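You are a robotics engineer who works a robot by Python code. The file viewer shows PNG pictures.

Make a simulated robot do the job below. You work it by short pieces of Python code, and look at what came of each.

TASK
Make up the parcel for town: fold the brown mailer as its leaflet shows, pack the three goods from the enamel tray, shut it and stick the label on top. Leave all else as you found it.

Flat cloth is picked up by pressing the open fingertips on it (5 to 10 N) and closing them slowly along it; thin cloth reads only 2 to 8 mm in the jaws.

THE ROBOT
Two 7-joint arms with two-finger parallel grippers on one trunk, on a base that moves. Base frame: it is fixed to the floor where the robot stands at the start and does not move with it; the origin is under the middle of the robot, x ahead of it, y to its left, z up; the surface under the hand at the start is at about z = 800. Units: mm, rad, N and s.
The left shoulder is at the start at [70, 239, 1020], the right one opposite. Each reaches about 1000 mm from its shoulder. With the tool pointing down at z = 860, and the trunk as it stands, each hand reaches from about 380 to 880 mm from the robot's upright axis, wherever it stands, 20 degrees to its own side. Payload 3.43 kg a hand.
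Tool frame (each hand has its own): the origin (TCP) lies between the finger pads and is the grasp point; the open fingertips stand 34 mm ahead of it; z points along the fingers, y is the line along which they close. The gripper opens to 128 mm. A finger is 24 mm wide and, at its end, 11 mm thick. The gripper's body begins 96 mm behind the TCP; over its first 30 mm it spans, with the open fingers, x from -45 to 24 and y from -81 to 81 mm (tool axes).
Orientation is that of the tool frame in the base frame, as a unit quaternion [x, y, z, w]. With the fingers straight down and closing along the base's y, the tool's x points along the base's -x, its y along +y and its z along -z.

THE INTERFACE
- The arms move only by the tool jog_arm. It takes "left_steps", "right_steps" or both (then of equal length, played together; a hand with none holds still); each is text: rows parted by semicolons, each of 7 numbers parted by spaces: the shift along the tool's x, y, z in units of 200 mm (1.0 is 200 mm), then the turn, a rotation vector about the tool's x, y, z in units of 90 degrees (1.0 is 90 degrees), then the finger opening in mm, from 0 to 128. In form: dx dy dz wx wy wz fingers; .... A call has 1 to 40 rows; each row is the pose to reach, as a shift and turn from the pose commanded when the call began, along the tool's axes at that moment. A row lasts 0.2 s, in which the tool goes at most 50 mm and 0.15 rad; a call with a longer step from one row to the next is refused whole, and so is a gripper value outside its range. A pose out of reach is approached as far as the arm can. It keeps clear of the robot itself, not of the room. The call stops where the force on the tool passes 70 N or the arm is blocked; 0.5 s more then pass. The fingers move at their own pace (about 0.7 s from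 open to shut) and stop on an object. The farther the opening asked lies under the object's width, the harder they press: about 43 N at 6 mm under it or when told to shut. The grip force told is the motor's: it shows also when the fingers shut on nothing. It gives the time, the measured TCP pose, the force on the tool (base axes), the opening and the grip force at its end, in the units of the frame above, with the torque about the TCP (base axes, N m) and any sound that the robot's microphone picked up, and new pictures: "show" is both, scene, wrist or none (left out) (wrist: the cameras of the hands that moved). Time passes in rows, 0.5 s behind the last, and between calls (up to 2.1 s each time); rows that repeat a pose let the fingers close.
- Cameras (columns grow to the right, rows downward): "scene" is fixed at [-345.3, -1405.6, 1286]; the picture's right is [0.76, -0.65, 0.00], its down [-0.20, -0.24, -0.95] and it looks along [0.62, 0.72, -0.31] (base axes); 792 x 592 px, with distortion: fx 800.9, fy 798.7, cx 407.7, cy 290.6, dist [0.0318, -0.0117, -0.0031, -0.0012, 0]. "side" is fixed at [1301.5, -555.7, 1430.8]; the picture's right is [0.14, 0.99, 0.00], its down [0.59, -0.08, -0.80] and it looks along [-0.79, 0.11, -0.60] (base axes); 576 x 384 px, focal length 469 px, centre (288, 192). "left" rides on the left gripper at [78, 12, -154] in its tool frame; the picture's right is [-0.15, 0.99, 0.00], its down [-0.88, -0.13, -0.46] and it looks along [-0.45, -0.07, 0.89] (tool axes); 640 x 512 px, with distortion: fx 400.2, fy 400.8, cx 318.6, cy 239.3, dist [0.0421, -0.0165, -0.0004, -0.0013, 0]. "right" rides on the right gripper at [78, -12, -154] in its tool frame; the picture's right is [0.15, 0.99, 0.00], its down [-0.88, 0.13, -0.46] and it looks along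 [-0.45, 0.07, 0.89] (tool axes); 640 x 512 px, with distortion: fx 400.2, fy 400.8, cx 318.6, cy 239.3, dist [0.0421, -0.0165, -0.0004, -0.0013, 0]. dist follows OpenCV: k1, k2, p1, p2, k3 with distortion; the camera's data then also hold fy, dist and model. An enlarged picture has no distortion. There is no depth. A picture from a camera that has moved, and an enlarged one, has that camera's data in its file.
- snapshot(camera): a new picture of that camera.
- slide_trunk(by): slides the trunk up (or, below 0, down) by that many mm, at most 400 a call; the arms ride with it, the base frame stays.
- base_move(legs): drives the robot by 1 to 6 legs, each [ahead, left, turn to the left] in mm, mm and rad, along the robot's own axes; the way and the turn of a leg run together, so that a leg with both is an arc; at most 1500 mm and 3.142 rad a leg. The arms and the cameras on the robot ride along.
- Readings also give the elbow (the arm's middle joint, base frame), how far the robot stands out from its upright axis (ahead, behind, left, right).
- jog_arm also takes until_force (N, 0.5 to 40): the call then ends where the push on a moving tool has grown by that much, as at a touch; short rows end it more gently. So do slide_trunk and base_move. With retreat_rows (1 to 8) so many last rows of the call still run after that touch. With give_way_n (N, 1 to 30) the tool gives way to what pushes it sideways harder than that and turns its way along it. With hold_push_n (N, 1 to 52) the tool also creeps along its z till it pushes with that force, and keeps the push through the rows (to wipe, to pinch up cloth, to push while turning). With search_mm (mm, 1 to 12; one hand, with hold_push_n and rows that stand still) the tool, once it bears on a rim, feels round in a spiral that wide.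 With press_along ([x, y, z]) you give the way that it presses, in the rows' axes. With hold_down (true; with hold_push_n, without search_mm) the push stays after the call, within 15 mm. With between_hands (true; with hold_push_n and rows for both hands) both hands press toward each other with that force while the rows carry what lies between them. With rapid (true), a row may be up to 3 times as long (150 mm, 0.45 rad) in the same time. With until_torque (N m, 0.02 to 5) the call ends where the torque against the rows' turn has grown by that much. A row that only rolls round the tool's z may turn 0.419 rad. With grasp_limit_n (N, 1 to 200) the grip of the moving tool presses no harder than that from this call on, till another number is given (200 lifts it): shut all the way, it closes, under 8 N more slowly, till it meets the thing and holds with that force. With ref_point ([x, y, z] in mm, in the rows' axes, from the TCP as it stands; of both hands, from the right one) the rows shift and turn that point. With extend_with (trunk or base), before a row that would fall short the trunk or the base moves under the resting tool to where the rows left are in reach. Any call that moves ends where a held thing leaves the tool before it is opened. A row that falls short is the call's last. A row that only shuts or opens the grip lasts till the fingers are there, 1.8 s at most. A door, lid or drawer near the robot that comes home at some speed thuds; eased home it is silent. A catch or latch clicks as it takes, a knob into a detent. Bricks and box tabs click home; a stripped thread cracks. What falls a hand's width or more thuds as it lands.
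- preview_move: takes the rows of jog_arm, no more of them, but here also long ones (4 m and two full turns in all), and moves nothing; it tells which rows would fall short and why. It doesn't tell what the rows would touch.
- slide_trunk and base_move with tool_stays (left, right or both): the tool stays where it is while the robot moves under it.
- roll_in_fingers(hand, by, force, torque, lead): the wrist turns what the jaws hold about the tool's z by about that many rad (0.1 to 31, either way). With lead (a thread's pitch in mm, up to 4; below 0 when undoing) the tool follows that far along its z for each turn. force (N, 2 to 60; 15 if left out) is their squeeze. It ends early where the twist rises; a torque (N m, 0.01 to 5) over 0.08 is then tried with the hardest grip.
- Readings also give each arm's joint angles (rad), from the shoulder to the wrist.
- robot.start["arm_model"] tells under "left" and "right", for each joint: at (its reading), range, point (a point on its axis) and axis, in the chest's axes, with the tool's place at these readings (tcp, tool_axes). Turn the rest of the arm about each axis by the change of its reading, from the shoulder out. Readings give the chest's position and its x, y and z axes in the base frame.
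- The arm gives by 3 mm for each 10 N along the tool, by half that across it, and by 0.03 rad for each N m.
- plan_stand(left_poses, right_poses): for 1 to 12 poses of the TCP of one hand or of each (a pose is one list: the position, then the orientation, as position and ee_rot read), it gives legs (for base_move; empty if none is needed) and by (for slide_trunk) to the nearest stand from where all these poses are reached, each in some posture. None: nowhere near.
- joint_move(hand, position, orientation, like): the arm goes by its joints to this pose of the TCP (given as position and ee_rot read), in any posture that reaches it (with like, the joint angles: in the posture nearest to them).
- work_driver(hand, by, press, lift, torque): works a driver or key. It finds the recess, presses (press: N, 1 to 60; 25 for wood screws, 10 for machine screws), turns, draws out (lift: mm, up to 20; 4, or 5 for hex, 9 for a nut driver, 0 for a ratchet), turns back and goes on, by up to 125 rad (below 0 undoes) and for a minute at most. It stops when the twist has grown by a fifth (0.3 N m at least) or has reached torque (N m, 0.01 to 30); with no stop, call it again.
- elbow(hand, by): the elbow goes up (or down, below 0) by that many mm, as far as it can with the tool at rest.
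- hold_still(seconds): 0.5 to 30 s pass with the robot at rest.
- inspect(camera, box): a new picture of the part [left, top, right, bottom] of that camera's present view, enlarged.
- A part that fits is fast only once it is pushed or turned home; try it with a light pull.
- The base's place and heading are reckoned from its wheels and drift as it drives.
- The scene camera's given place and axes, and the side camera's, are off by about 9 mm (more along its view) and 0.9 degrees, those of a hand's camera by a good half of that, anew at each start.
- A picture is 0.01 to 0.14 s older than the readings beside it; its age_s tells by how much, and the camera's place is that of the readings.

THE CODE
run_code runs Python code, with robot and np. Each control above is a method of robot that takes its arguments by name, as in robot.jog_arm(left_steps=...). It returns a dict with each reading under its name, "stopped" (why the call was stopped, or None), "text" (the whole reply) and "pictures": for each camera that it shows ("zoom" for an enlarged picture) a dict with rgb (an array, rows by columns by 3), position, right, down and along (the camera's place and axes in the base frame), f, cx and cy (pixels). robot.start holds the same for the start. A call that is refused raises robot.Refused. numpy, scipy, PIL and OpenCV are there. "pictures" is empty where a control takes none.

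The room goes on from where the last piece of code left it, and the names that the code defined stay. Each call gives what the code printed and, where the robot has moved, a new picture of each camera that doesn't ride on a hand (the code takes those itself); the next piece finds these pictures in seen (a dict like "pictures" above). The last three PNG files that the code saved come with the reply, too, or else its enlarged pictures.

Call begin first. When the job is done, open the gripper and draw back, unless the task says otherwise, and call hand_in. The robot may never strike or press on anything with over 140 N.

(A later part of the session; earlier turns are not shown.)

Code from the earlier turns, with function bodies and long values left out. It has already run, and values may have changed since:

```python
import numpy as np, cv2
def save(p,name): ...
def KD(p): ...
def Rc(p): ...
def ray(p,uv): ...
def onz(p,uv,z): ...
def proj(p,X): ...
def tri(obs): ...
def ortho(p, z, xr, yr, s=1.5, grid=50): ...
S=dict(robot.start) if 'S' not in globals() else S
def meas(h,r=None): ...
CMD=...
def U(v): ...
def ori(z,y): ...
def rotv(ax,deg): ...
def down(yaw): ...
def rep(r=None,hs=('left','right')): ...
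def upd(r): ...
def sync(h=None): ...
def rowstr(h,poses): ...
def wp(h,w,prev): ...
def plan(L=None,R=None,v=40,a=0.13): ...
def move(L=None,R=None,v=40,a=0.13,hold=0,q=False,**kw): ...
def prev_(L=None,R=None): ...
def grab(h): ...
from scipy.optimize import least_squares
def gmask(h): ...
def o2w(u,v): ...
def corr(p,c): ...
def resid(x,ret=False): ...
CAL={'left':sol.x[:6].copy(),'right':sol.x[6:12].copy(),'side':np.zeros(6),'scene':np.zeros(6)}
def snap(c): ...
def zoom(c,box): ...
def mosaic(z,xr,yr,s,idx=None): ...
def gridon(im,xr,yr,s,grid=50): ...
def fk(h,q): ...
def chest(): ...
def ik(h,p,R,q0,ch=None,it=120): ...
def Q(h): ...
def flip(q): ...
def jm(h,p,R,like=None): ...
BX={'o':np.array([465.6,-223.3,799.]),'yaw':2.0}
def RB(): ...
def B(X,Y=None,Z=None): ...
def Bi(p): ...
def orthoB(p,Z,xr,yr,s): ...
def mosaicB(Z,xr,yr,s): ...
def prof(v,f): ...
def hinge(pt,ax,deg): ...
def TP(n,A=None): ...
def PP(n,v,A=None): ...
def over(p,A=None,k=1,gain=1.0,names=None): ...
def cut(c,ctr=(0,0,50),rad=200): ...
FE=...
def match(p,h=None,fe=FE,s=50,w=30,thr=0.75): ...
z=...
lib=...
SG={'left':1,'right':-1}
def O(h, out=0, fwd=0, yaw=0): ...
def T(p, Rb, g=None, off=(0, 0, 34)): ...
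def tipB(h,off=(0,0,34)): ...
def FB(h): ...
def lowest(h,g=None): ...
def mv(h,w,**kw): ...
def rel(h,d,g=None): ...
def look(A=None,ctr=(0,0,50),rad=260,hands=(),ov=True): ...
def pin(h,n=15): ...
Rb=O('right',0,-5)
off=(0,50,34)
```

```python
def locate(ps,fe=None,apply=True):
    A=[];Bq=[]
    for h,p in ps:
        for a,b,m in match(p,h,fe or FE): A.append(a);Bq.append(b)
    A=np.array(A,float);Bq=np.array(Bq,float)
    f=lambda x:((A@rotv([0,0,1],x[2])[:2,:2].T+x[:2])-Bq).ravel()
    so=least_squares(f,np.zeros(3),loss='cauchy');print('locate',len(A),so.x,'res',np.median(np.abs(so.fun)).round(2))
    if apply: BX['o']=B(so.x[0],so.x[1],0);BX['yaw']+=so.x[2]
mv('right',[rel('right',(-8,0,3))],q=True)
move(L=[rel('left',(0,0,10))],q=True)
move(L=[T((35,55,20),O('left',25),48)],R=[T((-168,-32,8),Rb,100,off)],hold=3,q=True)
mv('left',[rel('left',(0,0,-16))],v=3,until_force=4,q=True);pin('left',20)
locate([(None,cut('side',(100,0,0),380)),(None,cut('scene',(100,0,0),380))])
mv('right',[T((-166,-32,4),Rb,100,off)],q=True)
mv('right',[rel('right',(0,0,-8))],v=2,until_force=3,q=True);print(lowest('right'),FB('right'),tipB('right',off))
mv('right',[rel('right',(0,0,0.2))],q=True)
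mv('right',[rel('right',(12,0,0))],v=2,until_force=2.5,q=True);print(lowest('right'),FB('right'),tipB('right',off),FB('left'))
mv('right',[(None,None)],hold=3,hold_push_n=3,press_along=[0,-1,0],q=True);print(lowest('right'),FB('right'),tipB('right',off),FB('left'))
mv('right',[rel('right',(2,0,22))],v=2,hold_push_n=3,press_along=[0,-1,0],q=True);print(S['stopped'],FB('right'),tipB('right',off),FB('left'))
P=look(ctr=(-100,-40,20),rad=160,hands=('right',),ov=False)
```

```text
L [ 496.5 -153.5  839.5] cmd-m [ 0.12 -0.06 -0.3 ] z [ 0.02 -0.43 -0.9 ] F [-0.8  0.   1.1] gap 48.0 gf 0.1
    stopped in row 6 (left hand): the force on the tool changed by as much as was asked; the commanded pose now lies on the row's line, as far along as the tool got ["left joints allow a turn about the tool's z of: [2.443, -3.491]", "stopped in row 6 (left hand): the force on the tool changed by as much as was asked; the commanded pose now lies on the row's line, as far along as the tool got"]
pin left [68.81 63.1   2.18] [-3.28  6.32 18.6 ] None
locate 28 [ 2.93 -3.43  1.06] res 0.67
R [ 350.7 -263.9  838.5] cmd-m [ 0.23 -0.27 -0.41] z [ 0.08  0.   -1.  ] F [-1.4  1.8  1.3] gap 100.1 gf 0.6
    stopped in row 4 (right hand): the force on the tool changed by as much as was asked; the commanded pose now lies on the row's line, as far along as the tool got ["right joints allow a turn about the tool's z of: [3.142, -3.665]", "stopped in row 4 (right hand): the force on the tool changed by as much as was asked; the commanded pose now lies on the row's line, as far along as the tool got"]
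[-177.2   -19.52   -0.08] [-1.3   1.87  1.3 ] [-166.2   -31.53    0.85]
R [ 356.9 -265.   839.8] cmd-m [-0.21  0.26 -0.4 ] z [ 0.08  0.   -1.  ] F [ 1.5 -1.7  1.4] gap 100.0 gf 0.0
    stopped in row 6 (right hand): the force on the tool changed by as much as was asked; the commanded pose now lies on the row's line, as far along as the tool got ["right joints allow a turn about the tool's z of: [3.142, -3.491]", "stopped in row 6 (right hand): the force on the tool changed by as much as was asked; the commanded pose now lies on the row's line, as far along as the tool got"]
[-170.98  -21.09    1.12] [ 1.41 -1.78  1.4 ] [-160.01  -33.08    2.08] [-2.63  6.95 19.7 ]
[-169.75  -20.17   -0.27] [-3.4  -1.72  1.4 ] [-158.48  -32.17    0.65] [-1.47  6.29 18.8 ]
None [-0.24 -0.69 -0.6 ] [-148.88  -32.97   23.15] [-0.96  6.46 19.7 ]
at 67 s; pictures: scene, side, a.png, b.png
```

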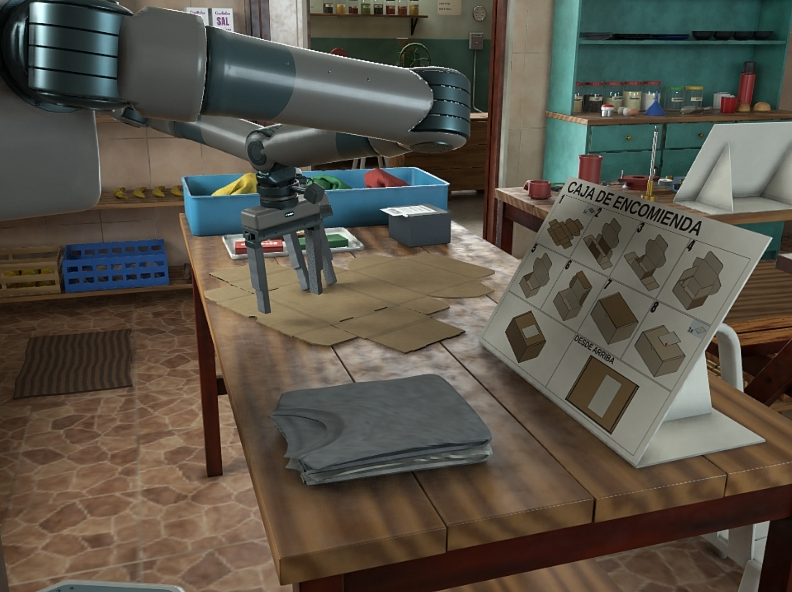

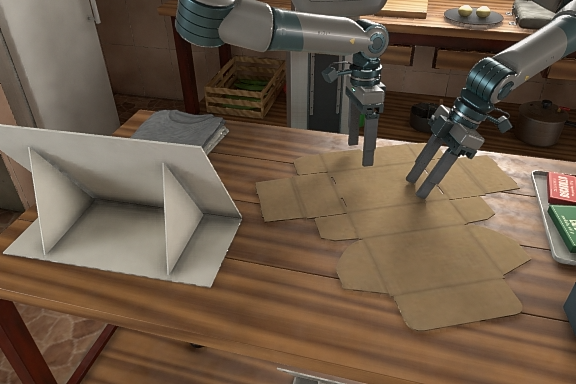

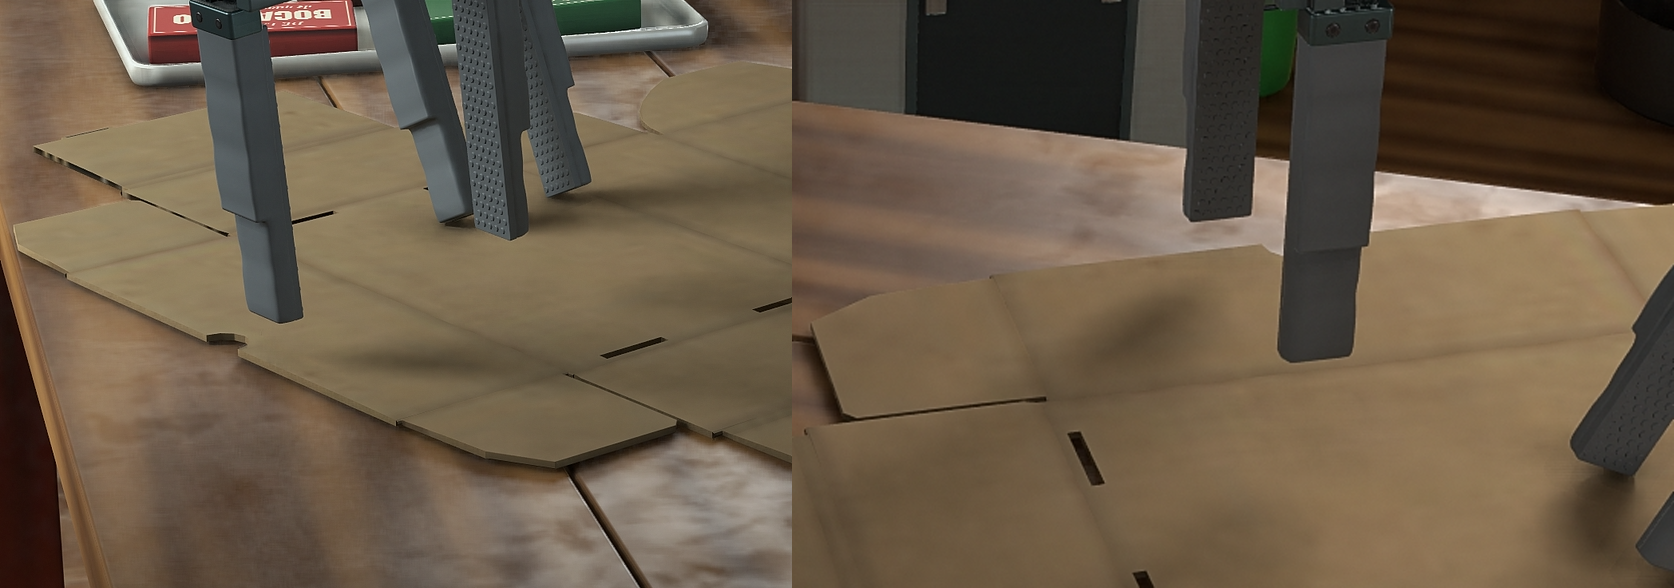

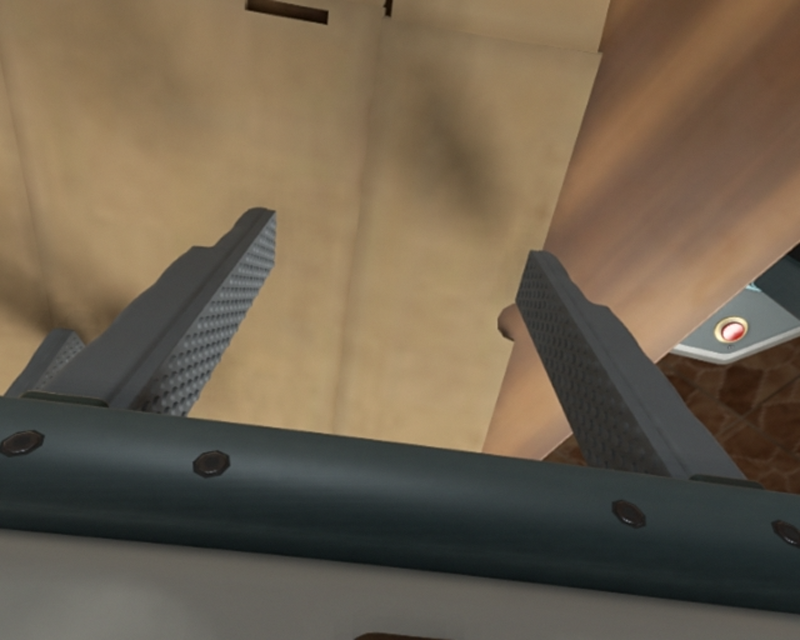

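```python
Rb=O('right',0,-2);off=(0,64,34)
mv('right',[T((-166,-32,22),Rb,128,off),T((-166,-32,6),Rb,128,off)],hold=2,q=True)
mv('right',[rel('right',(0,0,-9))],v=2,until_force=3,q=True);print(lowest('right'),FB('right'),tipB('right',off),tipB('right',(0,-64,34)))
mv('right',[rel('right',(4,0,0))],v=2,q=True);print(FB('right'),tipB('right',off))
mv('right',[(None,None)],hold=6,hold_push_n=8,press_along=[0,-1,0],q=True);print(FB('right'),tipB('right',off),FB('left'))
z0=cut('scene',(-150,-40,10),70)
mv('right',[rel('right',(0,0,8))],v=1,hold_push_n=8,press_along=[0,-1,0],q=True);print(S['stopped'],FB('right'),tipB('right',off),FB('left'))
z1=cut('scene',(-150,-40,10),70);save(np.hstack([z0['rgb'],z1['rgb']]),'a.png')
```

```text
R [ 366.8 -262.8  837.8] cmd-m [-0.29  0.02 -0.68] z [ 0.04  0.   -1.  ] F [ 2.  -0.1  2.3] gap 127.8 gf 0.0
    stopped in row 5 (right hand): the force on the tool changed by as much as was asked; the commanded pose now lies on the row's line, as far along as the tool got ["right joints allow a turn about the tool's z of: [3.142, -3.316]", "stopped in row 5 (right hand): the force on the tool changed by as much as was asked; the commanded pose now lies on the row's line, as far along as the tool got"]
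[-176.73  -43.22    1.56] [ 1.99 -0.21  2.3 ] [-165.83  -31.23    1.96] [-37.91 -31.37   6.49]
[-2.53 -0.57  0.7 ] [-160.92  -31.1     0.36]
[-7.37 -3.01 -0.4 ] [-158.    -33.02    0.91] [-0.7   5.55 19.3 ]
None [-6.76 -2.74 -1.2 ] [-156.32  -33.49    7.81] [ 0.24  4.49 17.6 ]
at 74 s; pictures: scene, side, a.png
```

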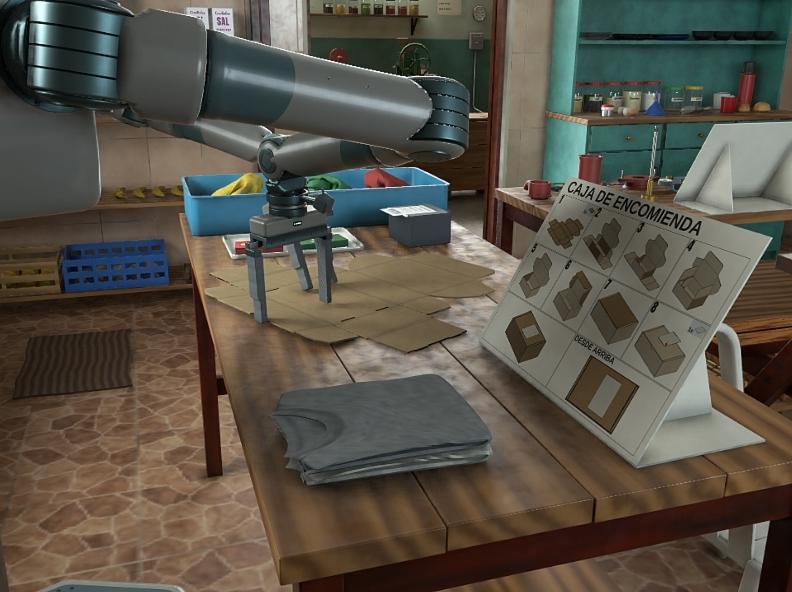

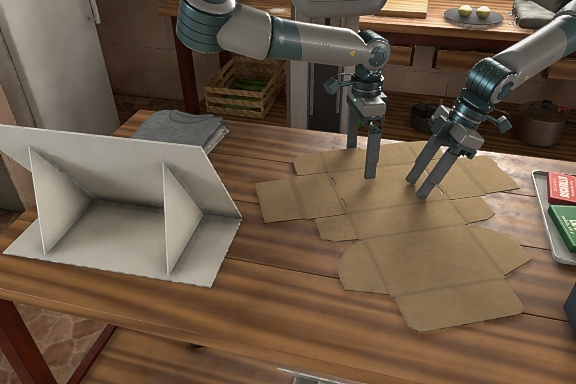

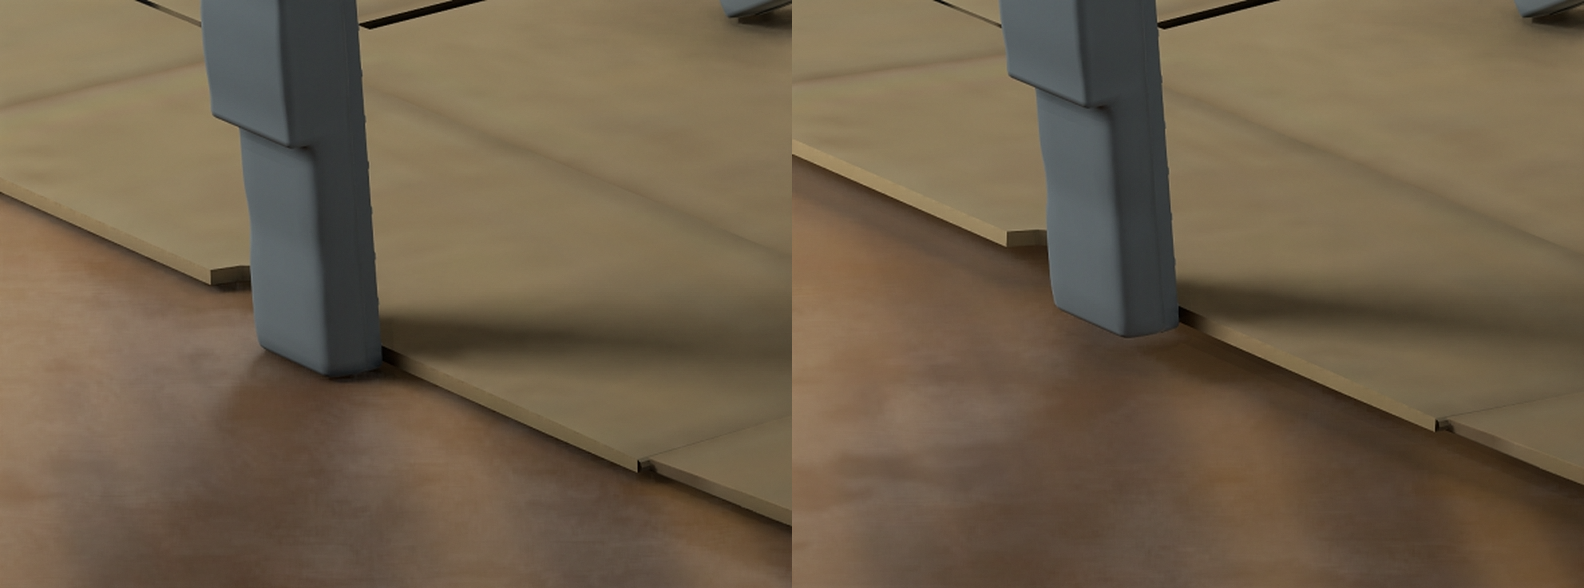

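```python
mv('right',[rel('right',(2.5,0,12)),rel('right',(6,0,22))],v=2,hold_push_n=6,press_along=[0,-1,0],q=True);print(S['stopped'],FB('right'),tipB('right',off),FB('left'))
z0=cut('scene',(-140,-40,30),70)
z1=cut('scene',(-40,-40,30),260);save(np.hstack([z0['rgb'],z1['rgb']]),'a.png')
```

```text
None [-0.81 -0.16  0.3 ] [-150.19  -32.76   29.88] [ 0.6   5.68 19.7 ]
at 77 s; pictures: scene, side, a.png
```

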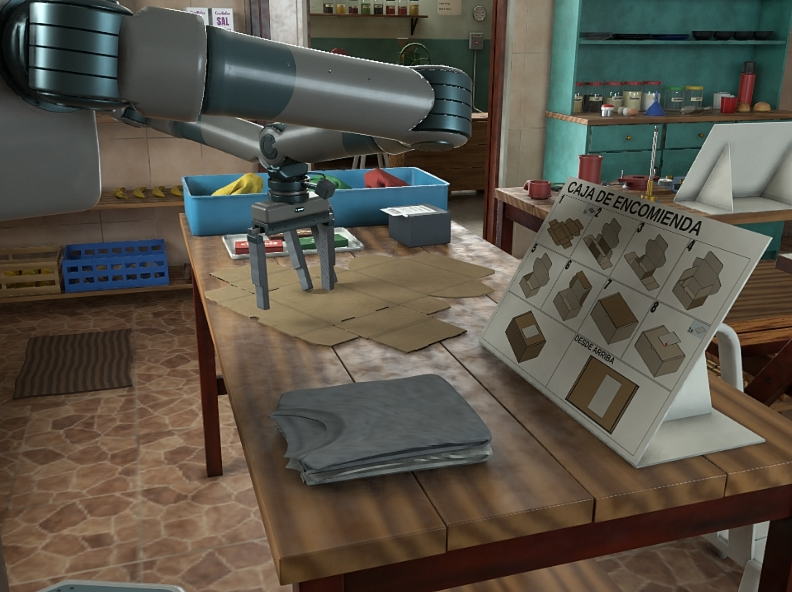

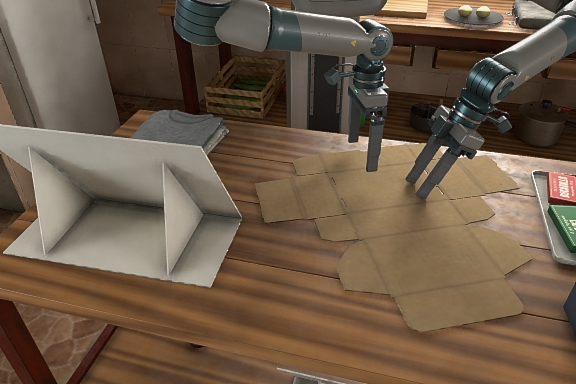

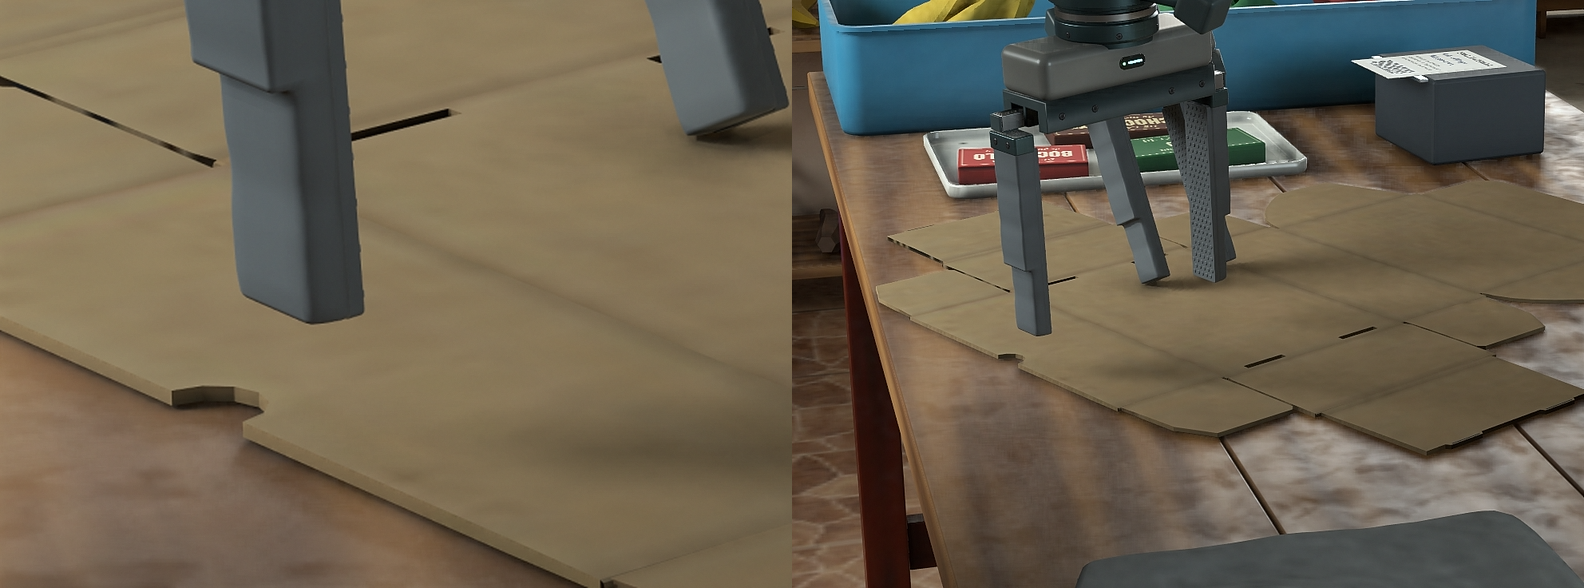

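```python
mv('right',[T((-40,-170,150),O('right',10),48)],q=True)
mv('left',[(None,None)],hold=4,hold_push_n=7,q=True);print(FB('left'))
mv('left',[rel('left',(-48,8,0))],v=4,hold_push_n=7,q=True);print(FB('left'),tipB('left'))
mv('left',[rel('left',(0,0,25)),T((-30,170,150),O('left',10),128)],q=True)
BX['o']=B(-48,8,0)
locate([(None,cut('side',(100,0,0),380)),(None,cut('scene',(100,0,0),380))])
locate([('left',snap('left')),(None,cut('side',(100,0,0),380)),(None,cut('scene',(100,0,0),380))])
print(BX)
P=look(ctr=(50,0,20),rad=360,hands=('left','right'))
```

```text
[2.02 0.29 6.6 ]
[ 3.1  -0.17  7.1 ] [-15.07  62.04   8.69]
locate 31 [15.35 -5.33  2.33] res 0.74
locate 43 [ 0.28 -0.29 -0.01] res 0.71
{'o': array([ 435.61, -225.37,  799.6 ]), 'yaw': np.float64(5.375563560730206)}
at 85 s; pictures: scene, side, a.png, b.png
```

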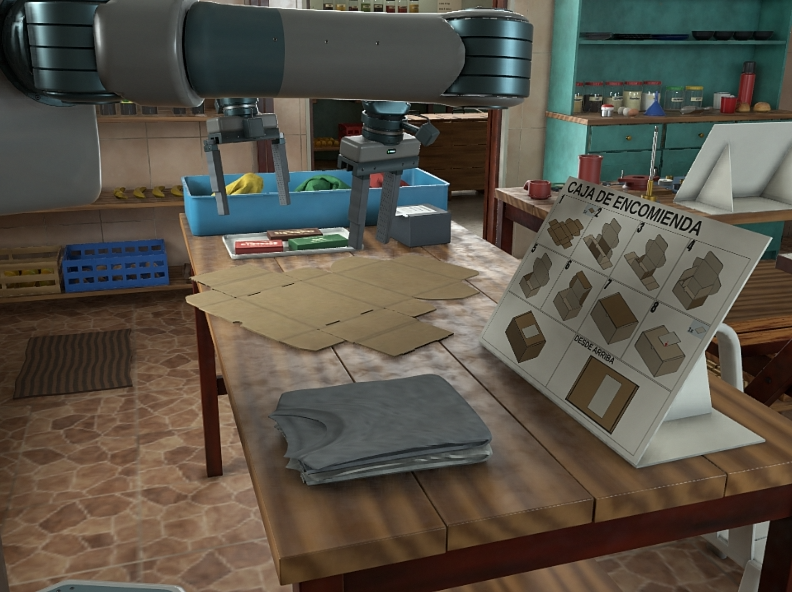

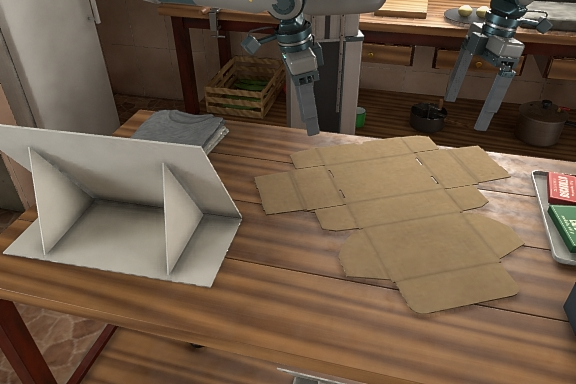

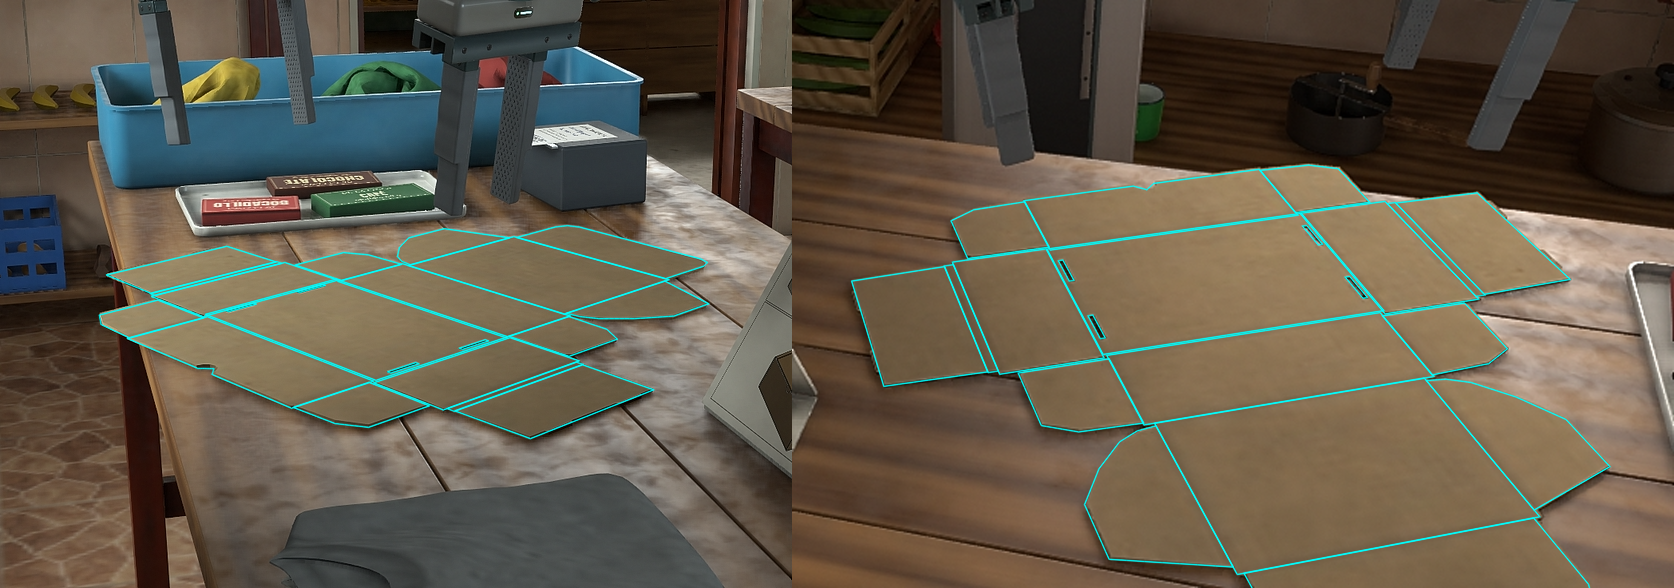

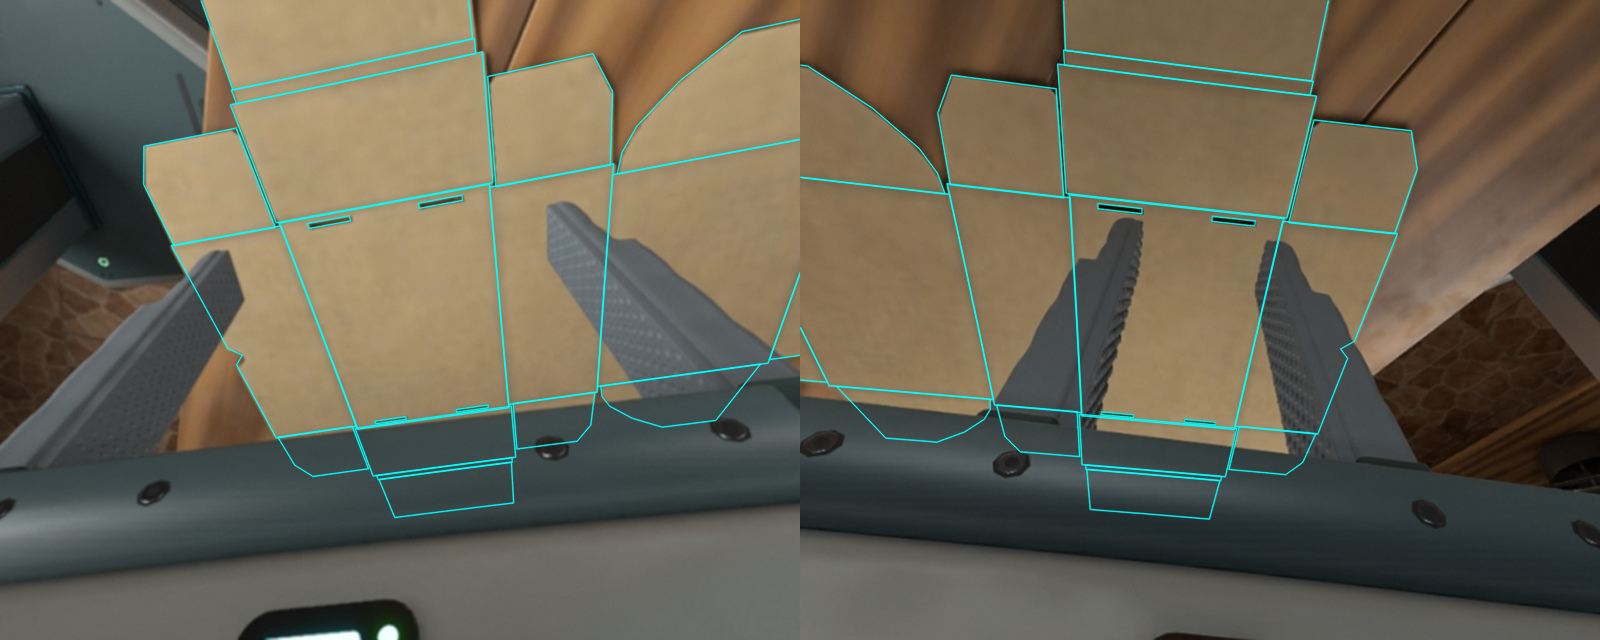

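```python
pl=P['left'];print([Bi(onz(pl,np.array(uv)/1.25,799.6)) for uv in((207,120),(204,60),(183,410))])
g=40;off=(0,-g/2,34);Rb=O('left',0,-40)
prev_(L=[T((-168,106,60),Rb,g,off),T((-168,106,-8),Rb,g,off)],R=[T((35,-45,40),O('right',18),48),T((35,-45,12),O('right',18),48)])
move(L=[T((-168,106,70),Rb,g,off)],R=[T((35,-45,60),O('right',18),48)],q=True)
mv('right',[T((35,-45,14),O('right',18),48)],q=True)
mv('right',[rel('right',(0,0,-14))],v=3,until_force=4,q=True);pin('right',15)
mv('left',[T((-168,106,-8),Rb,g,off)],v=6,until_force=4,q=True);print(tipB('left',off),FB('left'),Q('left'))
P=look(ctr=(-110,80,20),rad=200,hands=('left',),ov=False)
```

```text
[array([-96.21, 194.35,   0.  ]), array([-83.36, 227.01,   0.  ]), array([-231.33,  -58.  ,    0.  ])]
left hand would fall short: row 1, 2 (row 1: joint 4 at its end (1 is at the shoulder); short by 117.0 mm and 0.401 rad; the last pose is in reach with the trunk moved by 50.0 mm; with extend_with the robot looks for a place from which the rows are in reach)
!! off left [-97.58 -45.88 -37.3 ]
!! off right [ 17.76  61.75 -47.46]
L [349.5 -90.3 945.8] cmd-m [-0.07 -0.12 -0.04] z [ 0.31 -0.06 -0.95] F [0.5 0.8 0.2] gap 83.8 gf 0.2
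R [ 457.9 -339.1  939.4] cmd-m [-0.04  0.02  0.11] z [-0.02  0.24 -0.97] F [ 0.3 -0.2 -0.4] gap 48.0 gf 0.0
    None ['left hand out of reach, approached as far as the arm can: row 3 (row 3: joint 4 at its end (1 is at the shoulder); short by 9.0 mm and 0.035 rad)', "left joints allow a turn about the tool's z of: [3.84, -2.967]", "right joints allow a turn about the tool's z of: [3.316, -2.618]"]
R [ 474.6 -277.6  838.6] cmd-m [-0.01  0.01  0.13] z [-0.03  0.31 -0.95] F [ 0.1 -0.2 -0.5] gap 48.0 gf 0.1
    stopped in row 5 (right hand): the force on the tool changed by as much as was asked; the commanded pose now lies on the row's line, as far along as the tool got ["right joints allow a turn about the tool's z of: [3.491, -2.618]", "stopped in row 5 (right hand): the force on the tool changed by as much as was asked; the commanded pose now lies on the row's line, as far along as the tool got"]
pin right [ 68.92 -56.27   2.62] [-3.92 -3.25 14.3 ] None
!! off left [ -94.58  -45.78 -108.8 ]
L [346.5 -90.4 939.3] cmd-m [-0.17 -0.05 -0.12] z [ 0.32 -0.06 -0.95] F [1.2 0.3 0.6] gap 39.7 gf 0.1
    None ['left hand out of reach, approached as far as the arm can: row 2 (row 2: joint 4 at its end (1 is at the shoulder); short by 7.0 mm and 0.017 rad)', "left joints allow a turn about the tool's z of: [3.84, -2.967]"]
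[-84.57 140.01 101.27] [1.22 0.19 0.6 ] [ 1.43  0.72 -1.79  2.51  0.93 -1.51  0.35]
at 93 s; pictures: scene, side, a.png, b.png
```

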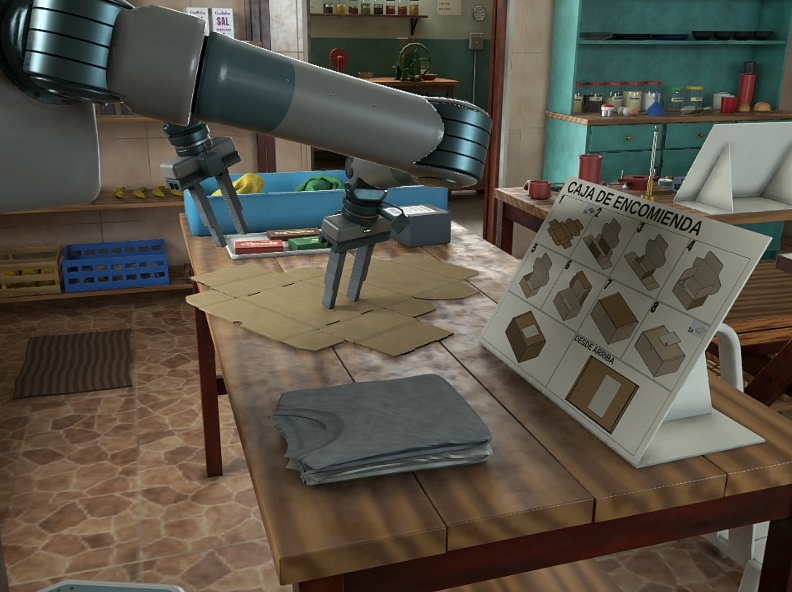

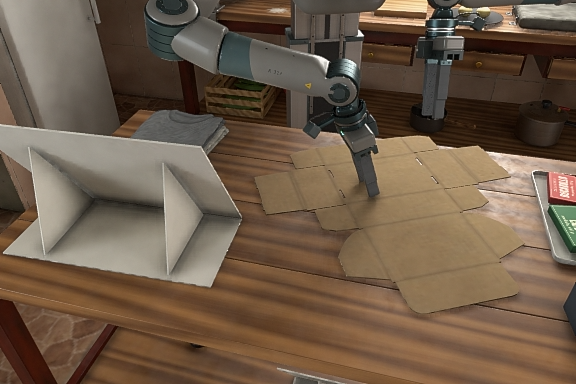

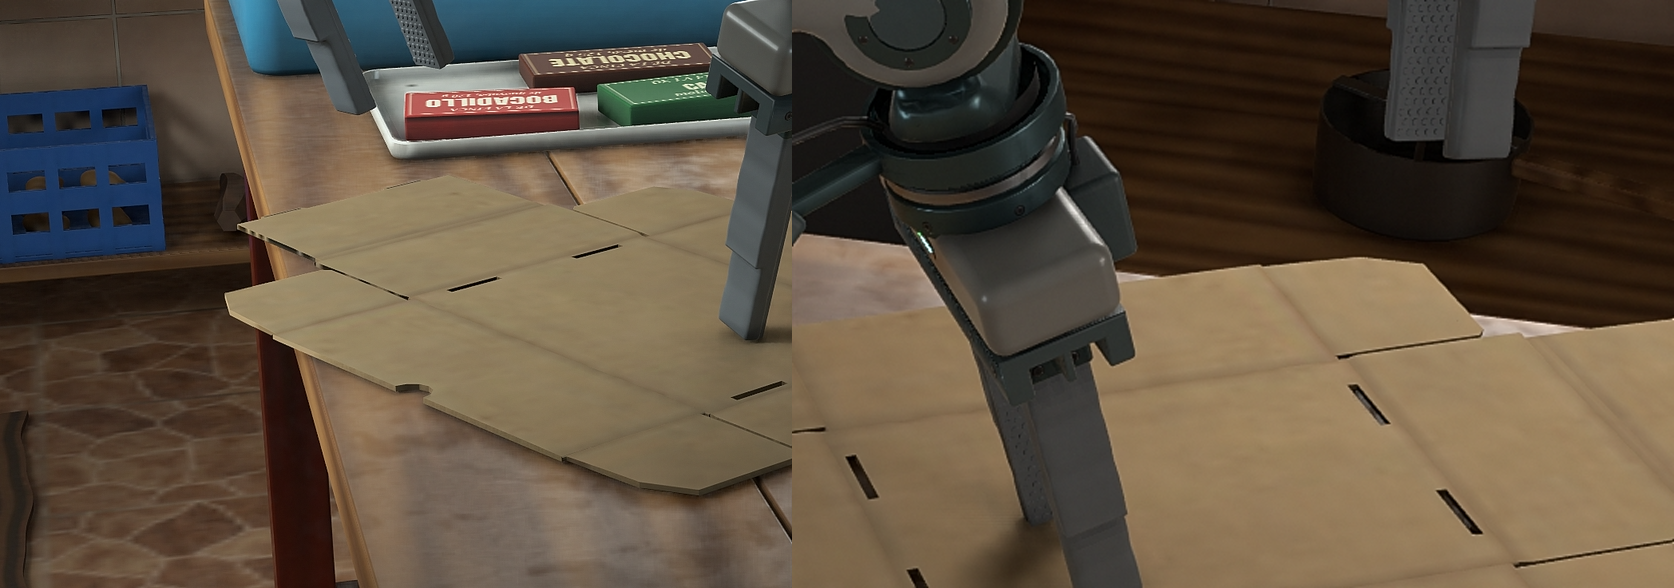

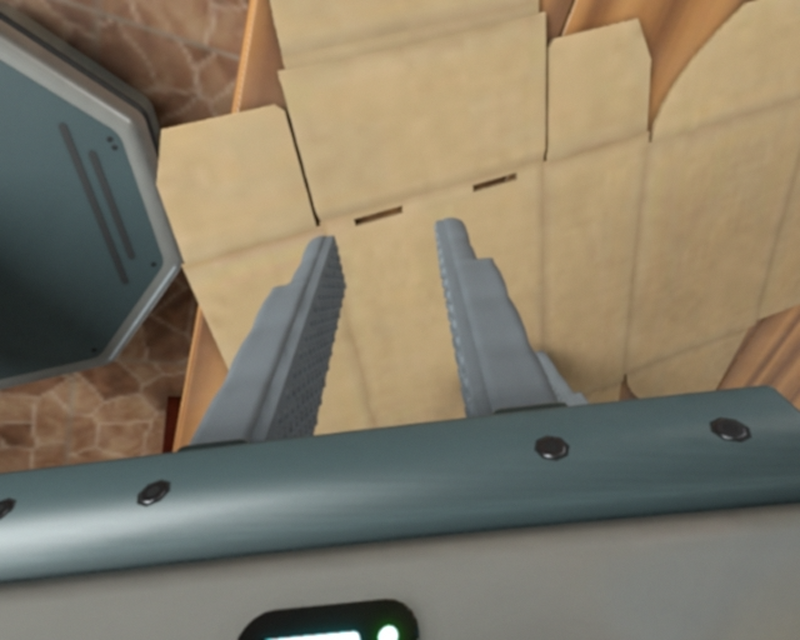

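```python
lib=r'''
_move=move if '_move' not in globals() else _move
class Short(Exception): pass
def check(L=None,R=None,v=40,a=0.13):
    P=plan(L,R,40,0.13);n=len(next(iter(P.values())));idx=sorted(set(np.linspace(0,n-1,min(n,40)).round().astype(int)))
    r=robot.preview_move(**{h+'_steps':rowstr(h,[P[h][i] for i in idx]) for h in P})
    if 'every row is in reach' not in r['text']: raise Short(r['text'])
def rep(r=None,hs=('left','right')):
    r=r or S
    for h in hs:
        p,R=meas(h,r)
        print(h[0].upper(),'tip',tipB(h),'cmd-m',CMD[h][0]-p,'F',FB(h),'gap',r[h+'_finger_gap'],'gf',r[h+'_gripper_force'])
    ex=[l[:110] for l in r['text'].split('\n') if not l.startswith(('left_','right_','clock','trunk travel','robot x','stands out','chest ','left joints allow','right joints allow'))]
    if ex: print('   ',ex)
def move(L=None,R=None,chk=True,**kw):
    if chk: check(L,R)
    r=_move(L,R,**kw)
    if 'out of reach' in r['text']: raise Short(r['text'][-600:])
    if kw.get('q') and any(w in r['text'] for w in('sound','click','thud','crack','heard')): rep(r,[])
    return r
def trunk(by,**kw):
    r=upd(robot.slide_trunk(by=by,**kw))
    if not kw: sync()
    rep();print(S['chest position'],S['trunk travel left (down, up)'])
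'''
open('lib7.py','w').write(lib);exec(lib)
mv('right',[rel('right',(0,0,30))],q=True)
trunk(170,tool_stays='both');sync()
def pathF(th,d,lean=None,Y=106,g=40):
    t=np.radians(th);E=np.array([-75.5-83.5*np.cos(t)-1.5*np.sin(t),Y,1.5+83.5*np.sin(t)-1.5*np.cos(t)])
    Rb=O('left',0,max(-40,th-90) if lean is None else lean)
    return T(E+d*Rb[:,2],Rb,g,(0,-g/2,34))
prev_(L=[T((-168,106,60),Rb,g,off),T((-168,106,-8),Rb,g,off)]+[pathF(t,15) for t in(0,30,60,90,120)])
```

```text
L tip [-64.48 139.   107.88] cmd-m [-1.37  0.65 -0.52] F [-0.37  0.34  0.8 ] gap 39.7 gf 0.0
R tip [ 33.49 -42.9   30.46] cmd-m [ 1.08 -0.59  1.67] F [0.36 0.67 0.  ] gap 47.9 gf 0.2
[-82.0, -241.3, 1427.9] [-911.0, 29.0]
every row is in reach
at 96 s; pictures: scene, side
```

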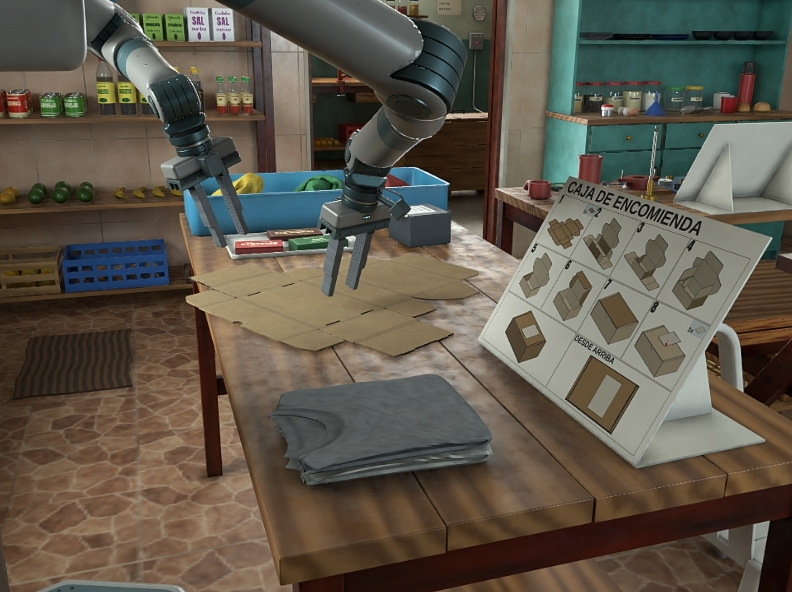

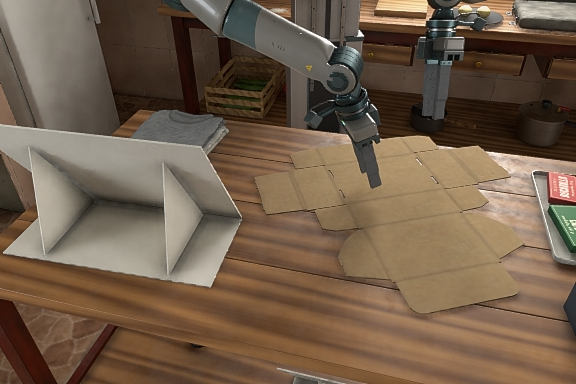

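```python
print([Bi(onz(P['left'],np.array(uv)/1.25,797)) for uv in((232,110),(197,305),(175,445))])
mv('right',[T((35,-45,14),O('right',18),48)],q=True)
mv('right',[rel('right',(0,0,-14))],v=3,until_force=4,q=True);pin('right',15)
mv('left',[T((-170,106,60),Rb,g,off),T((-170,106,20),Rb,g,off)],q=True)
mv('left',[T((-170,106,-8),Rb,g,off),pathF(0,11)],v=5,until_force=4,q=True);print(tipB('left',off),FB('left'),Q('left'))
P=look(ctr=(-130,80,20),rad=130,hands=('left',),ov=False)
```

```text
[array([-106.51,  186.42,   -2.6 ]), array([-162.96,   83.22,   -2.6 ]), array([-213.9 ,  -15.94,   -2.6 ])]
R tip [ 36.07 -44.35   7.06] cmd-m [0.08 0.02 0.05] F [-0.52 -0.15 -0.2 ] gap 47.9 gf 0.0
    ['stopped in row 5 (right hand): the force on the tool changed by as much as was asked; the commanded pose now l']
pin right [ 71.23 -55.74   3.03] [-3.1  -3.02 13.3 ] None
L tip [-140.22  106.68    5.01] cmd-m [ 0.39 -0.05 -0.15] F [-1.75  0.57  0.1 ] gap 39.7 gf 0.2
    ['stopped in row 10 (left hand): the force on the tool changed by as much as was asked; the commanded pose now l']
[-155.57  106.68   -7.81] [-1.75  0.57  0.1 ] [ 0.72  0.43 -2.11  2.05 -0.17 -1.72  0.55]
at 104 s; pictures: scene, side, a.png, b.png
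```

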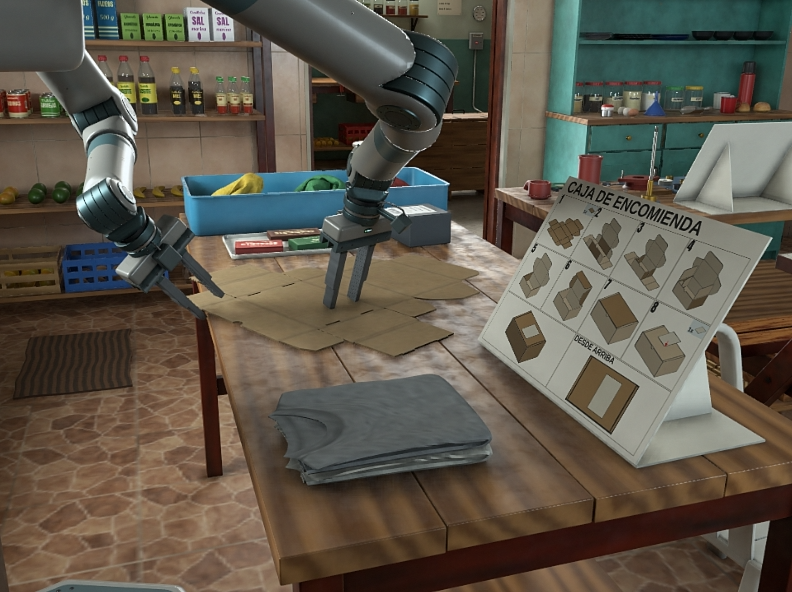

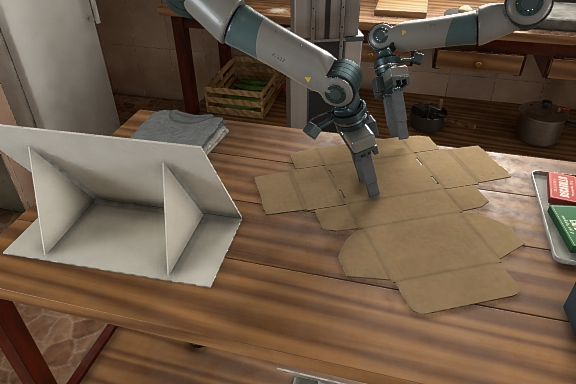

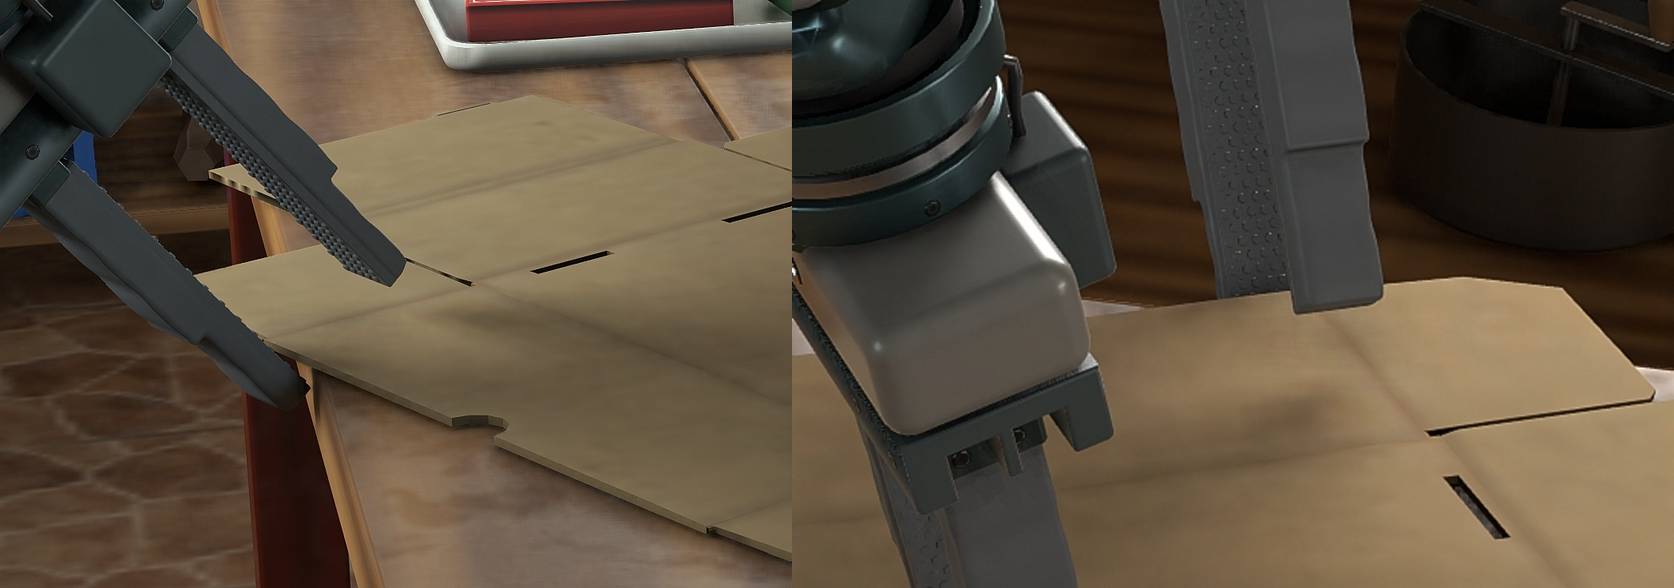

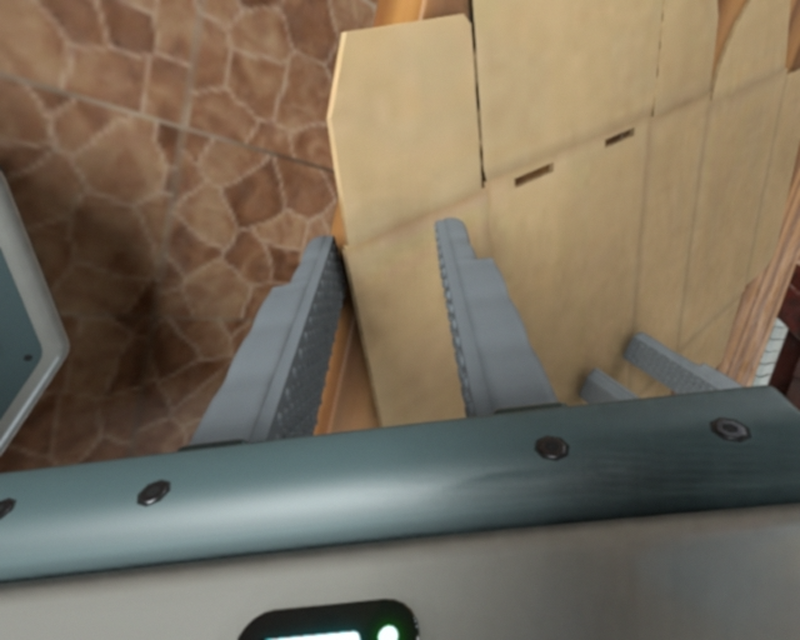

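```python
mv('left',[rel('left',(-0.5,0,7))],v=4,q=True)
def Fm(h,n=1.0):
    r=upd(robot.hold_still(seconds=n));return FB(h)
for th,d in((10,13),(25,16),(45,20),(70,20),(90,20)):
    mv('left',[pathF(th,d,Y=103)],v=8,a=0.08,q=True);print(th,Fm('left'),FB('right'))
print(S['text'])
P=look({'F':90},ctr=(-60,20,40),rad=220,hands=('left',))
```

```text
10 [-3.33  1.92 -0.9 ] [-2.79 -1.95 13.5 ]
25 [-4.17  1.6  -1.9 ] [ 1.59 -2.36 15.  ]
45 [-4.2  1.3 -0.7] [ 2.75 -0.66 14.7 ]
70 [-3.5  -0.88 -1.9 ] [ 2.63  0.15 15.  ]
90 [-2.63 -0.15 -1.4 ] [ 2.31 -1.12 16.9 ]
clock: 116.5
left_position: [367.5, -129.0, 898.7]
left_ee_rot: [0.674, 0.739, 0.002, 0.002]
left_force: [-2.6, -0.4, -1.4]
left_mean force: [-2.71, -0.14, -0.99]
left_moment: [0.06, 0.0, -0.02]
left_finger_gap: 39.8
left_gripper_force: 0.8
left_joint angles: [1.065, 0.541, -1.773, 1.925, 0.977, -1.316, 0.03]
left_elbow: [311.7, 190.1, 1237.1]
right_position: [478.6, -274.6, 838.4]
right_ee_rot: [0.729, -0.666, -0.116, -0.108]
right_force: [2.4, -0.9, 16.9]
right_mean force: [2.03, -0.56, 16.86]
right_still pressing with: 15
right_moment: [-0.1, 0.1, -0.11]
right_finger_gap: 47.7
right_gripper_force: 0.0
right_joint angles: [1.049, 0.375, -1.759, 1.384, 1.314, -0.862, -0.609]
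right_elbow: [335.7, -612.2, 1220.2]
trunk travel left (down, up): [-909.0, 31.0]
robot x, y, heading: [-86.4, -241.6, -0.002]
stands out: [637.0, 299.0, 506.0, 446.0]
chest position: [-82.6, -242.6, 1430.2]
chest axes: [[1.0, -0.0014, -0.0028], [0.0014, 1.0, -0.0002], [0.0028, 0.0002, 1.0]]
at 117 s; pictures: scene, side, a.png, b.png
```

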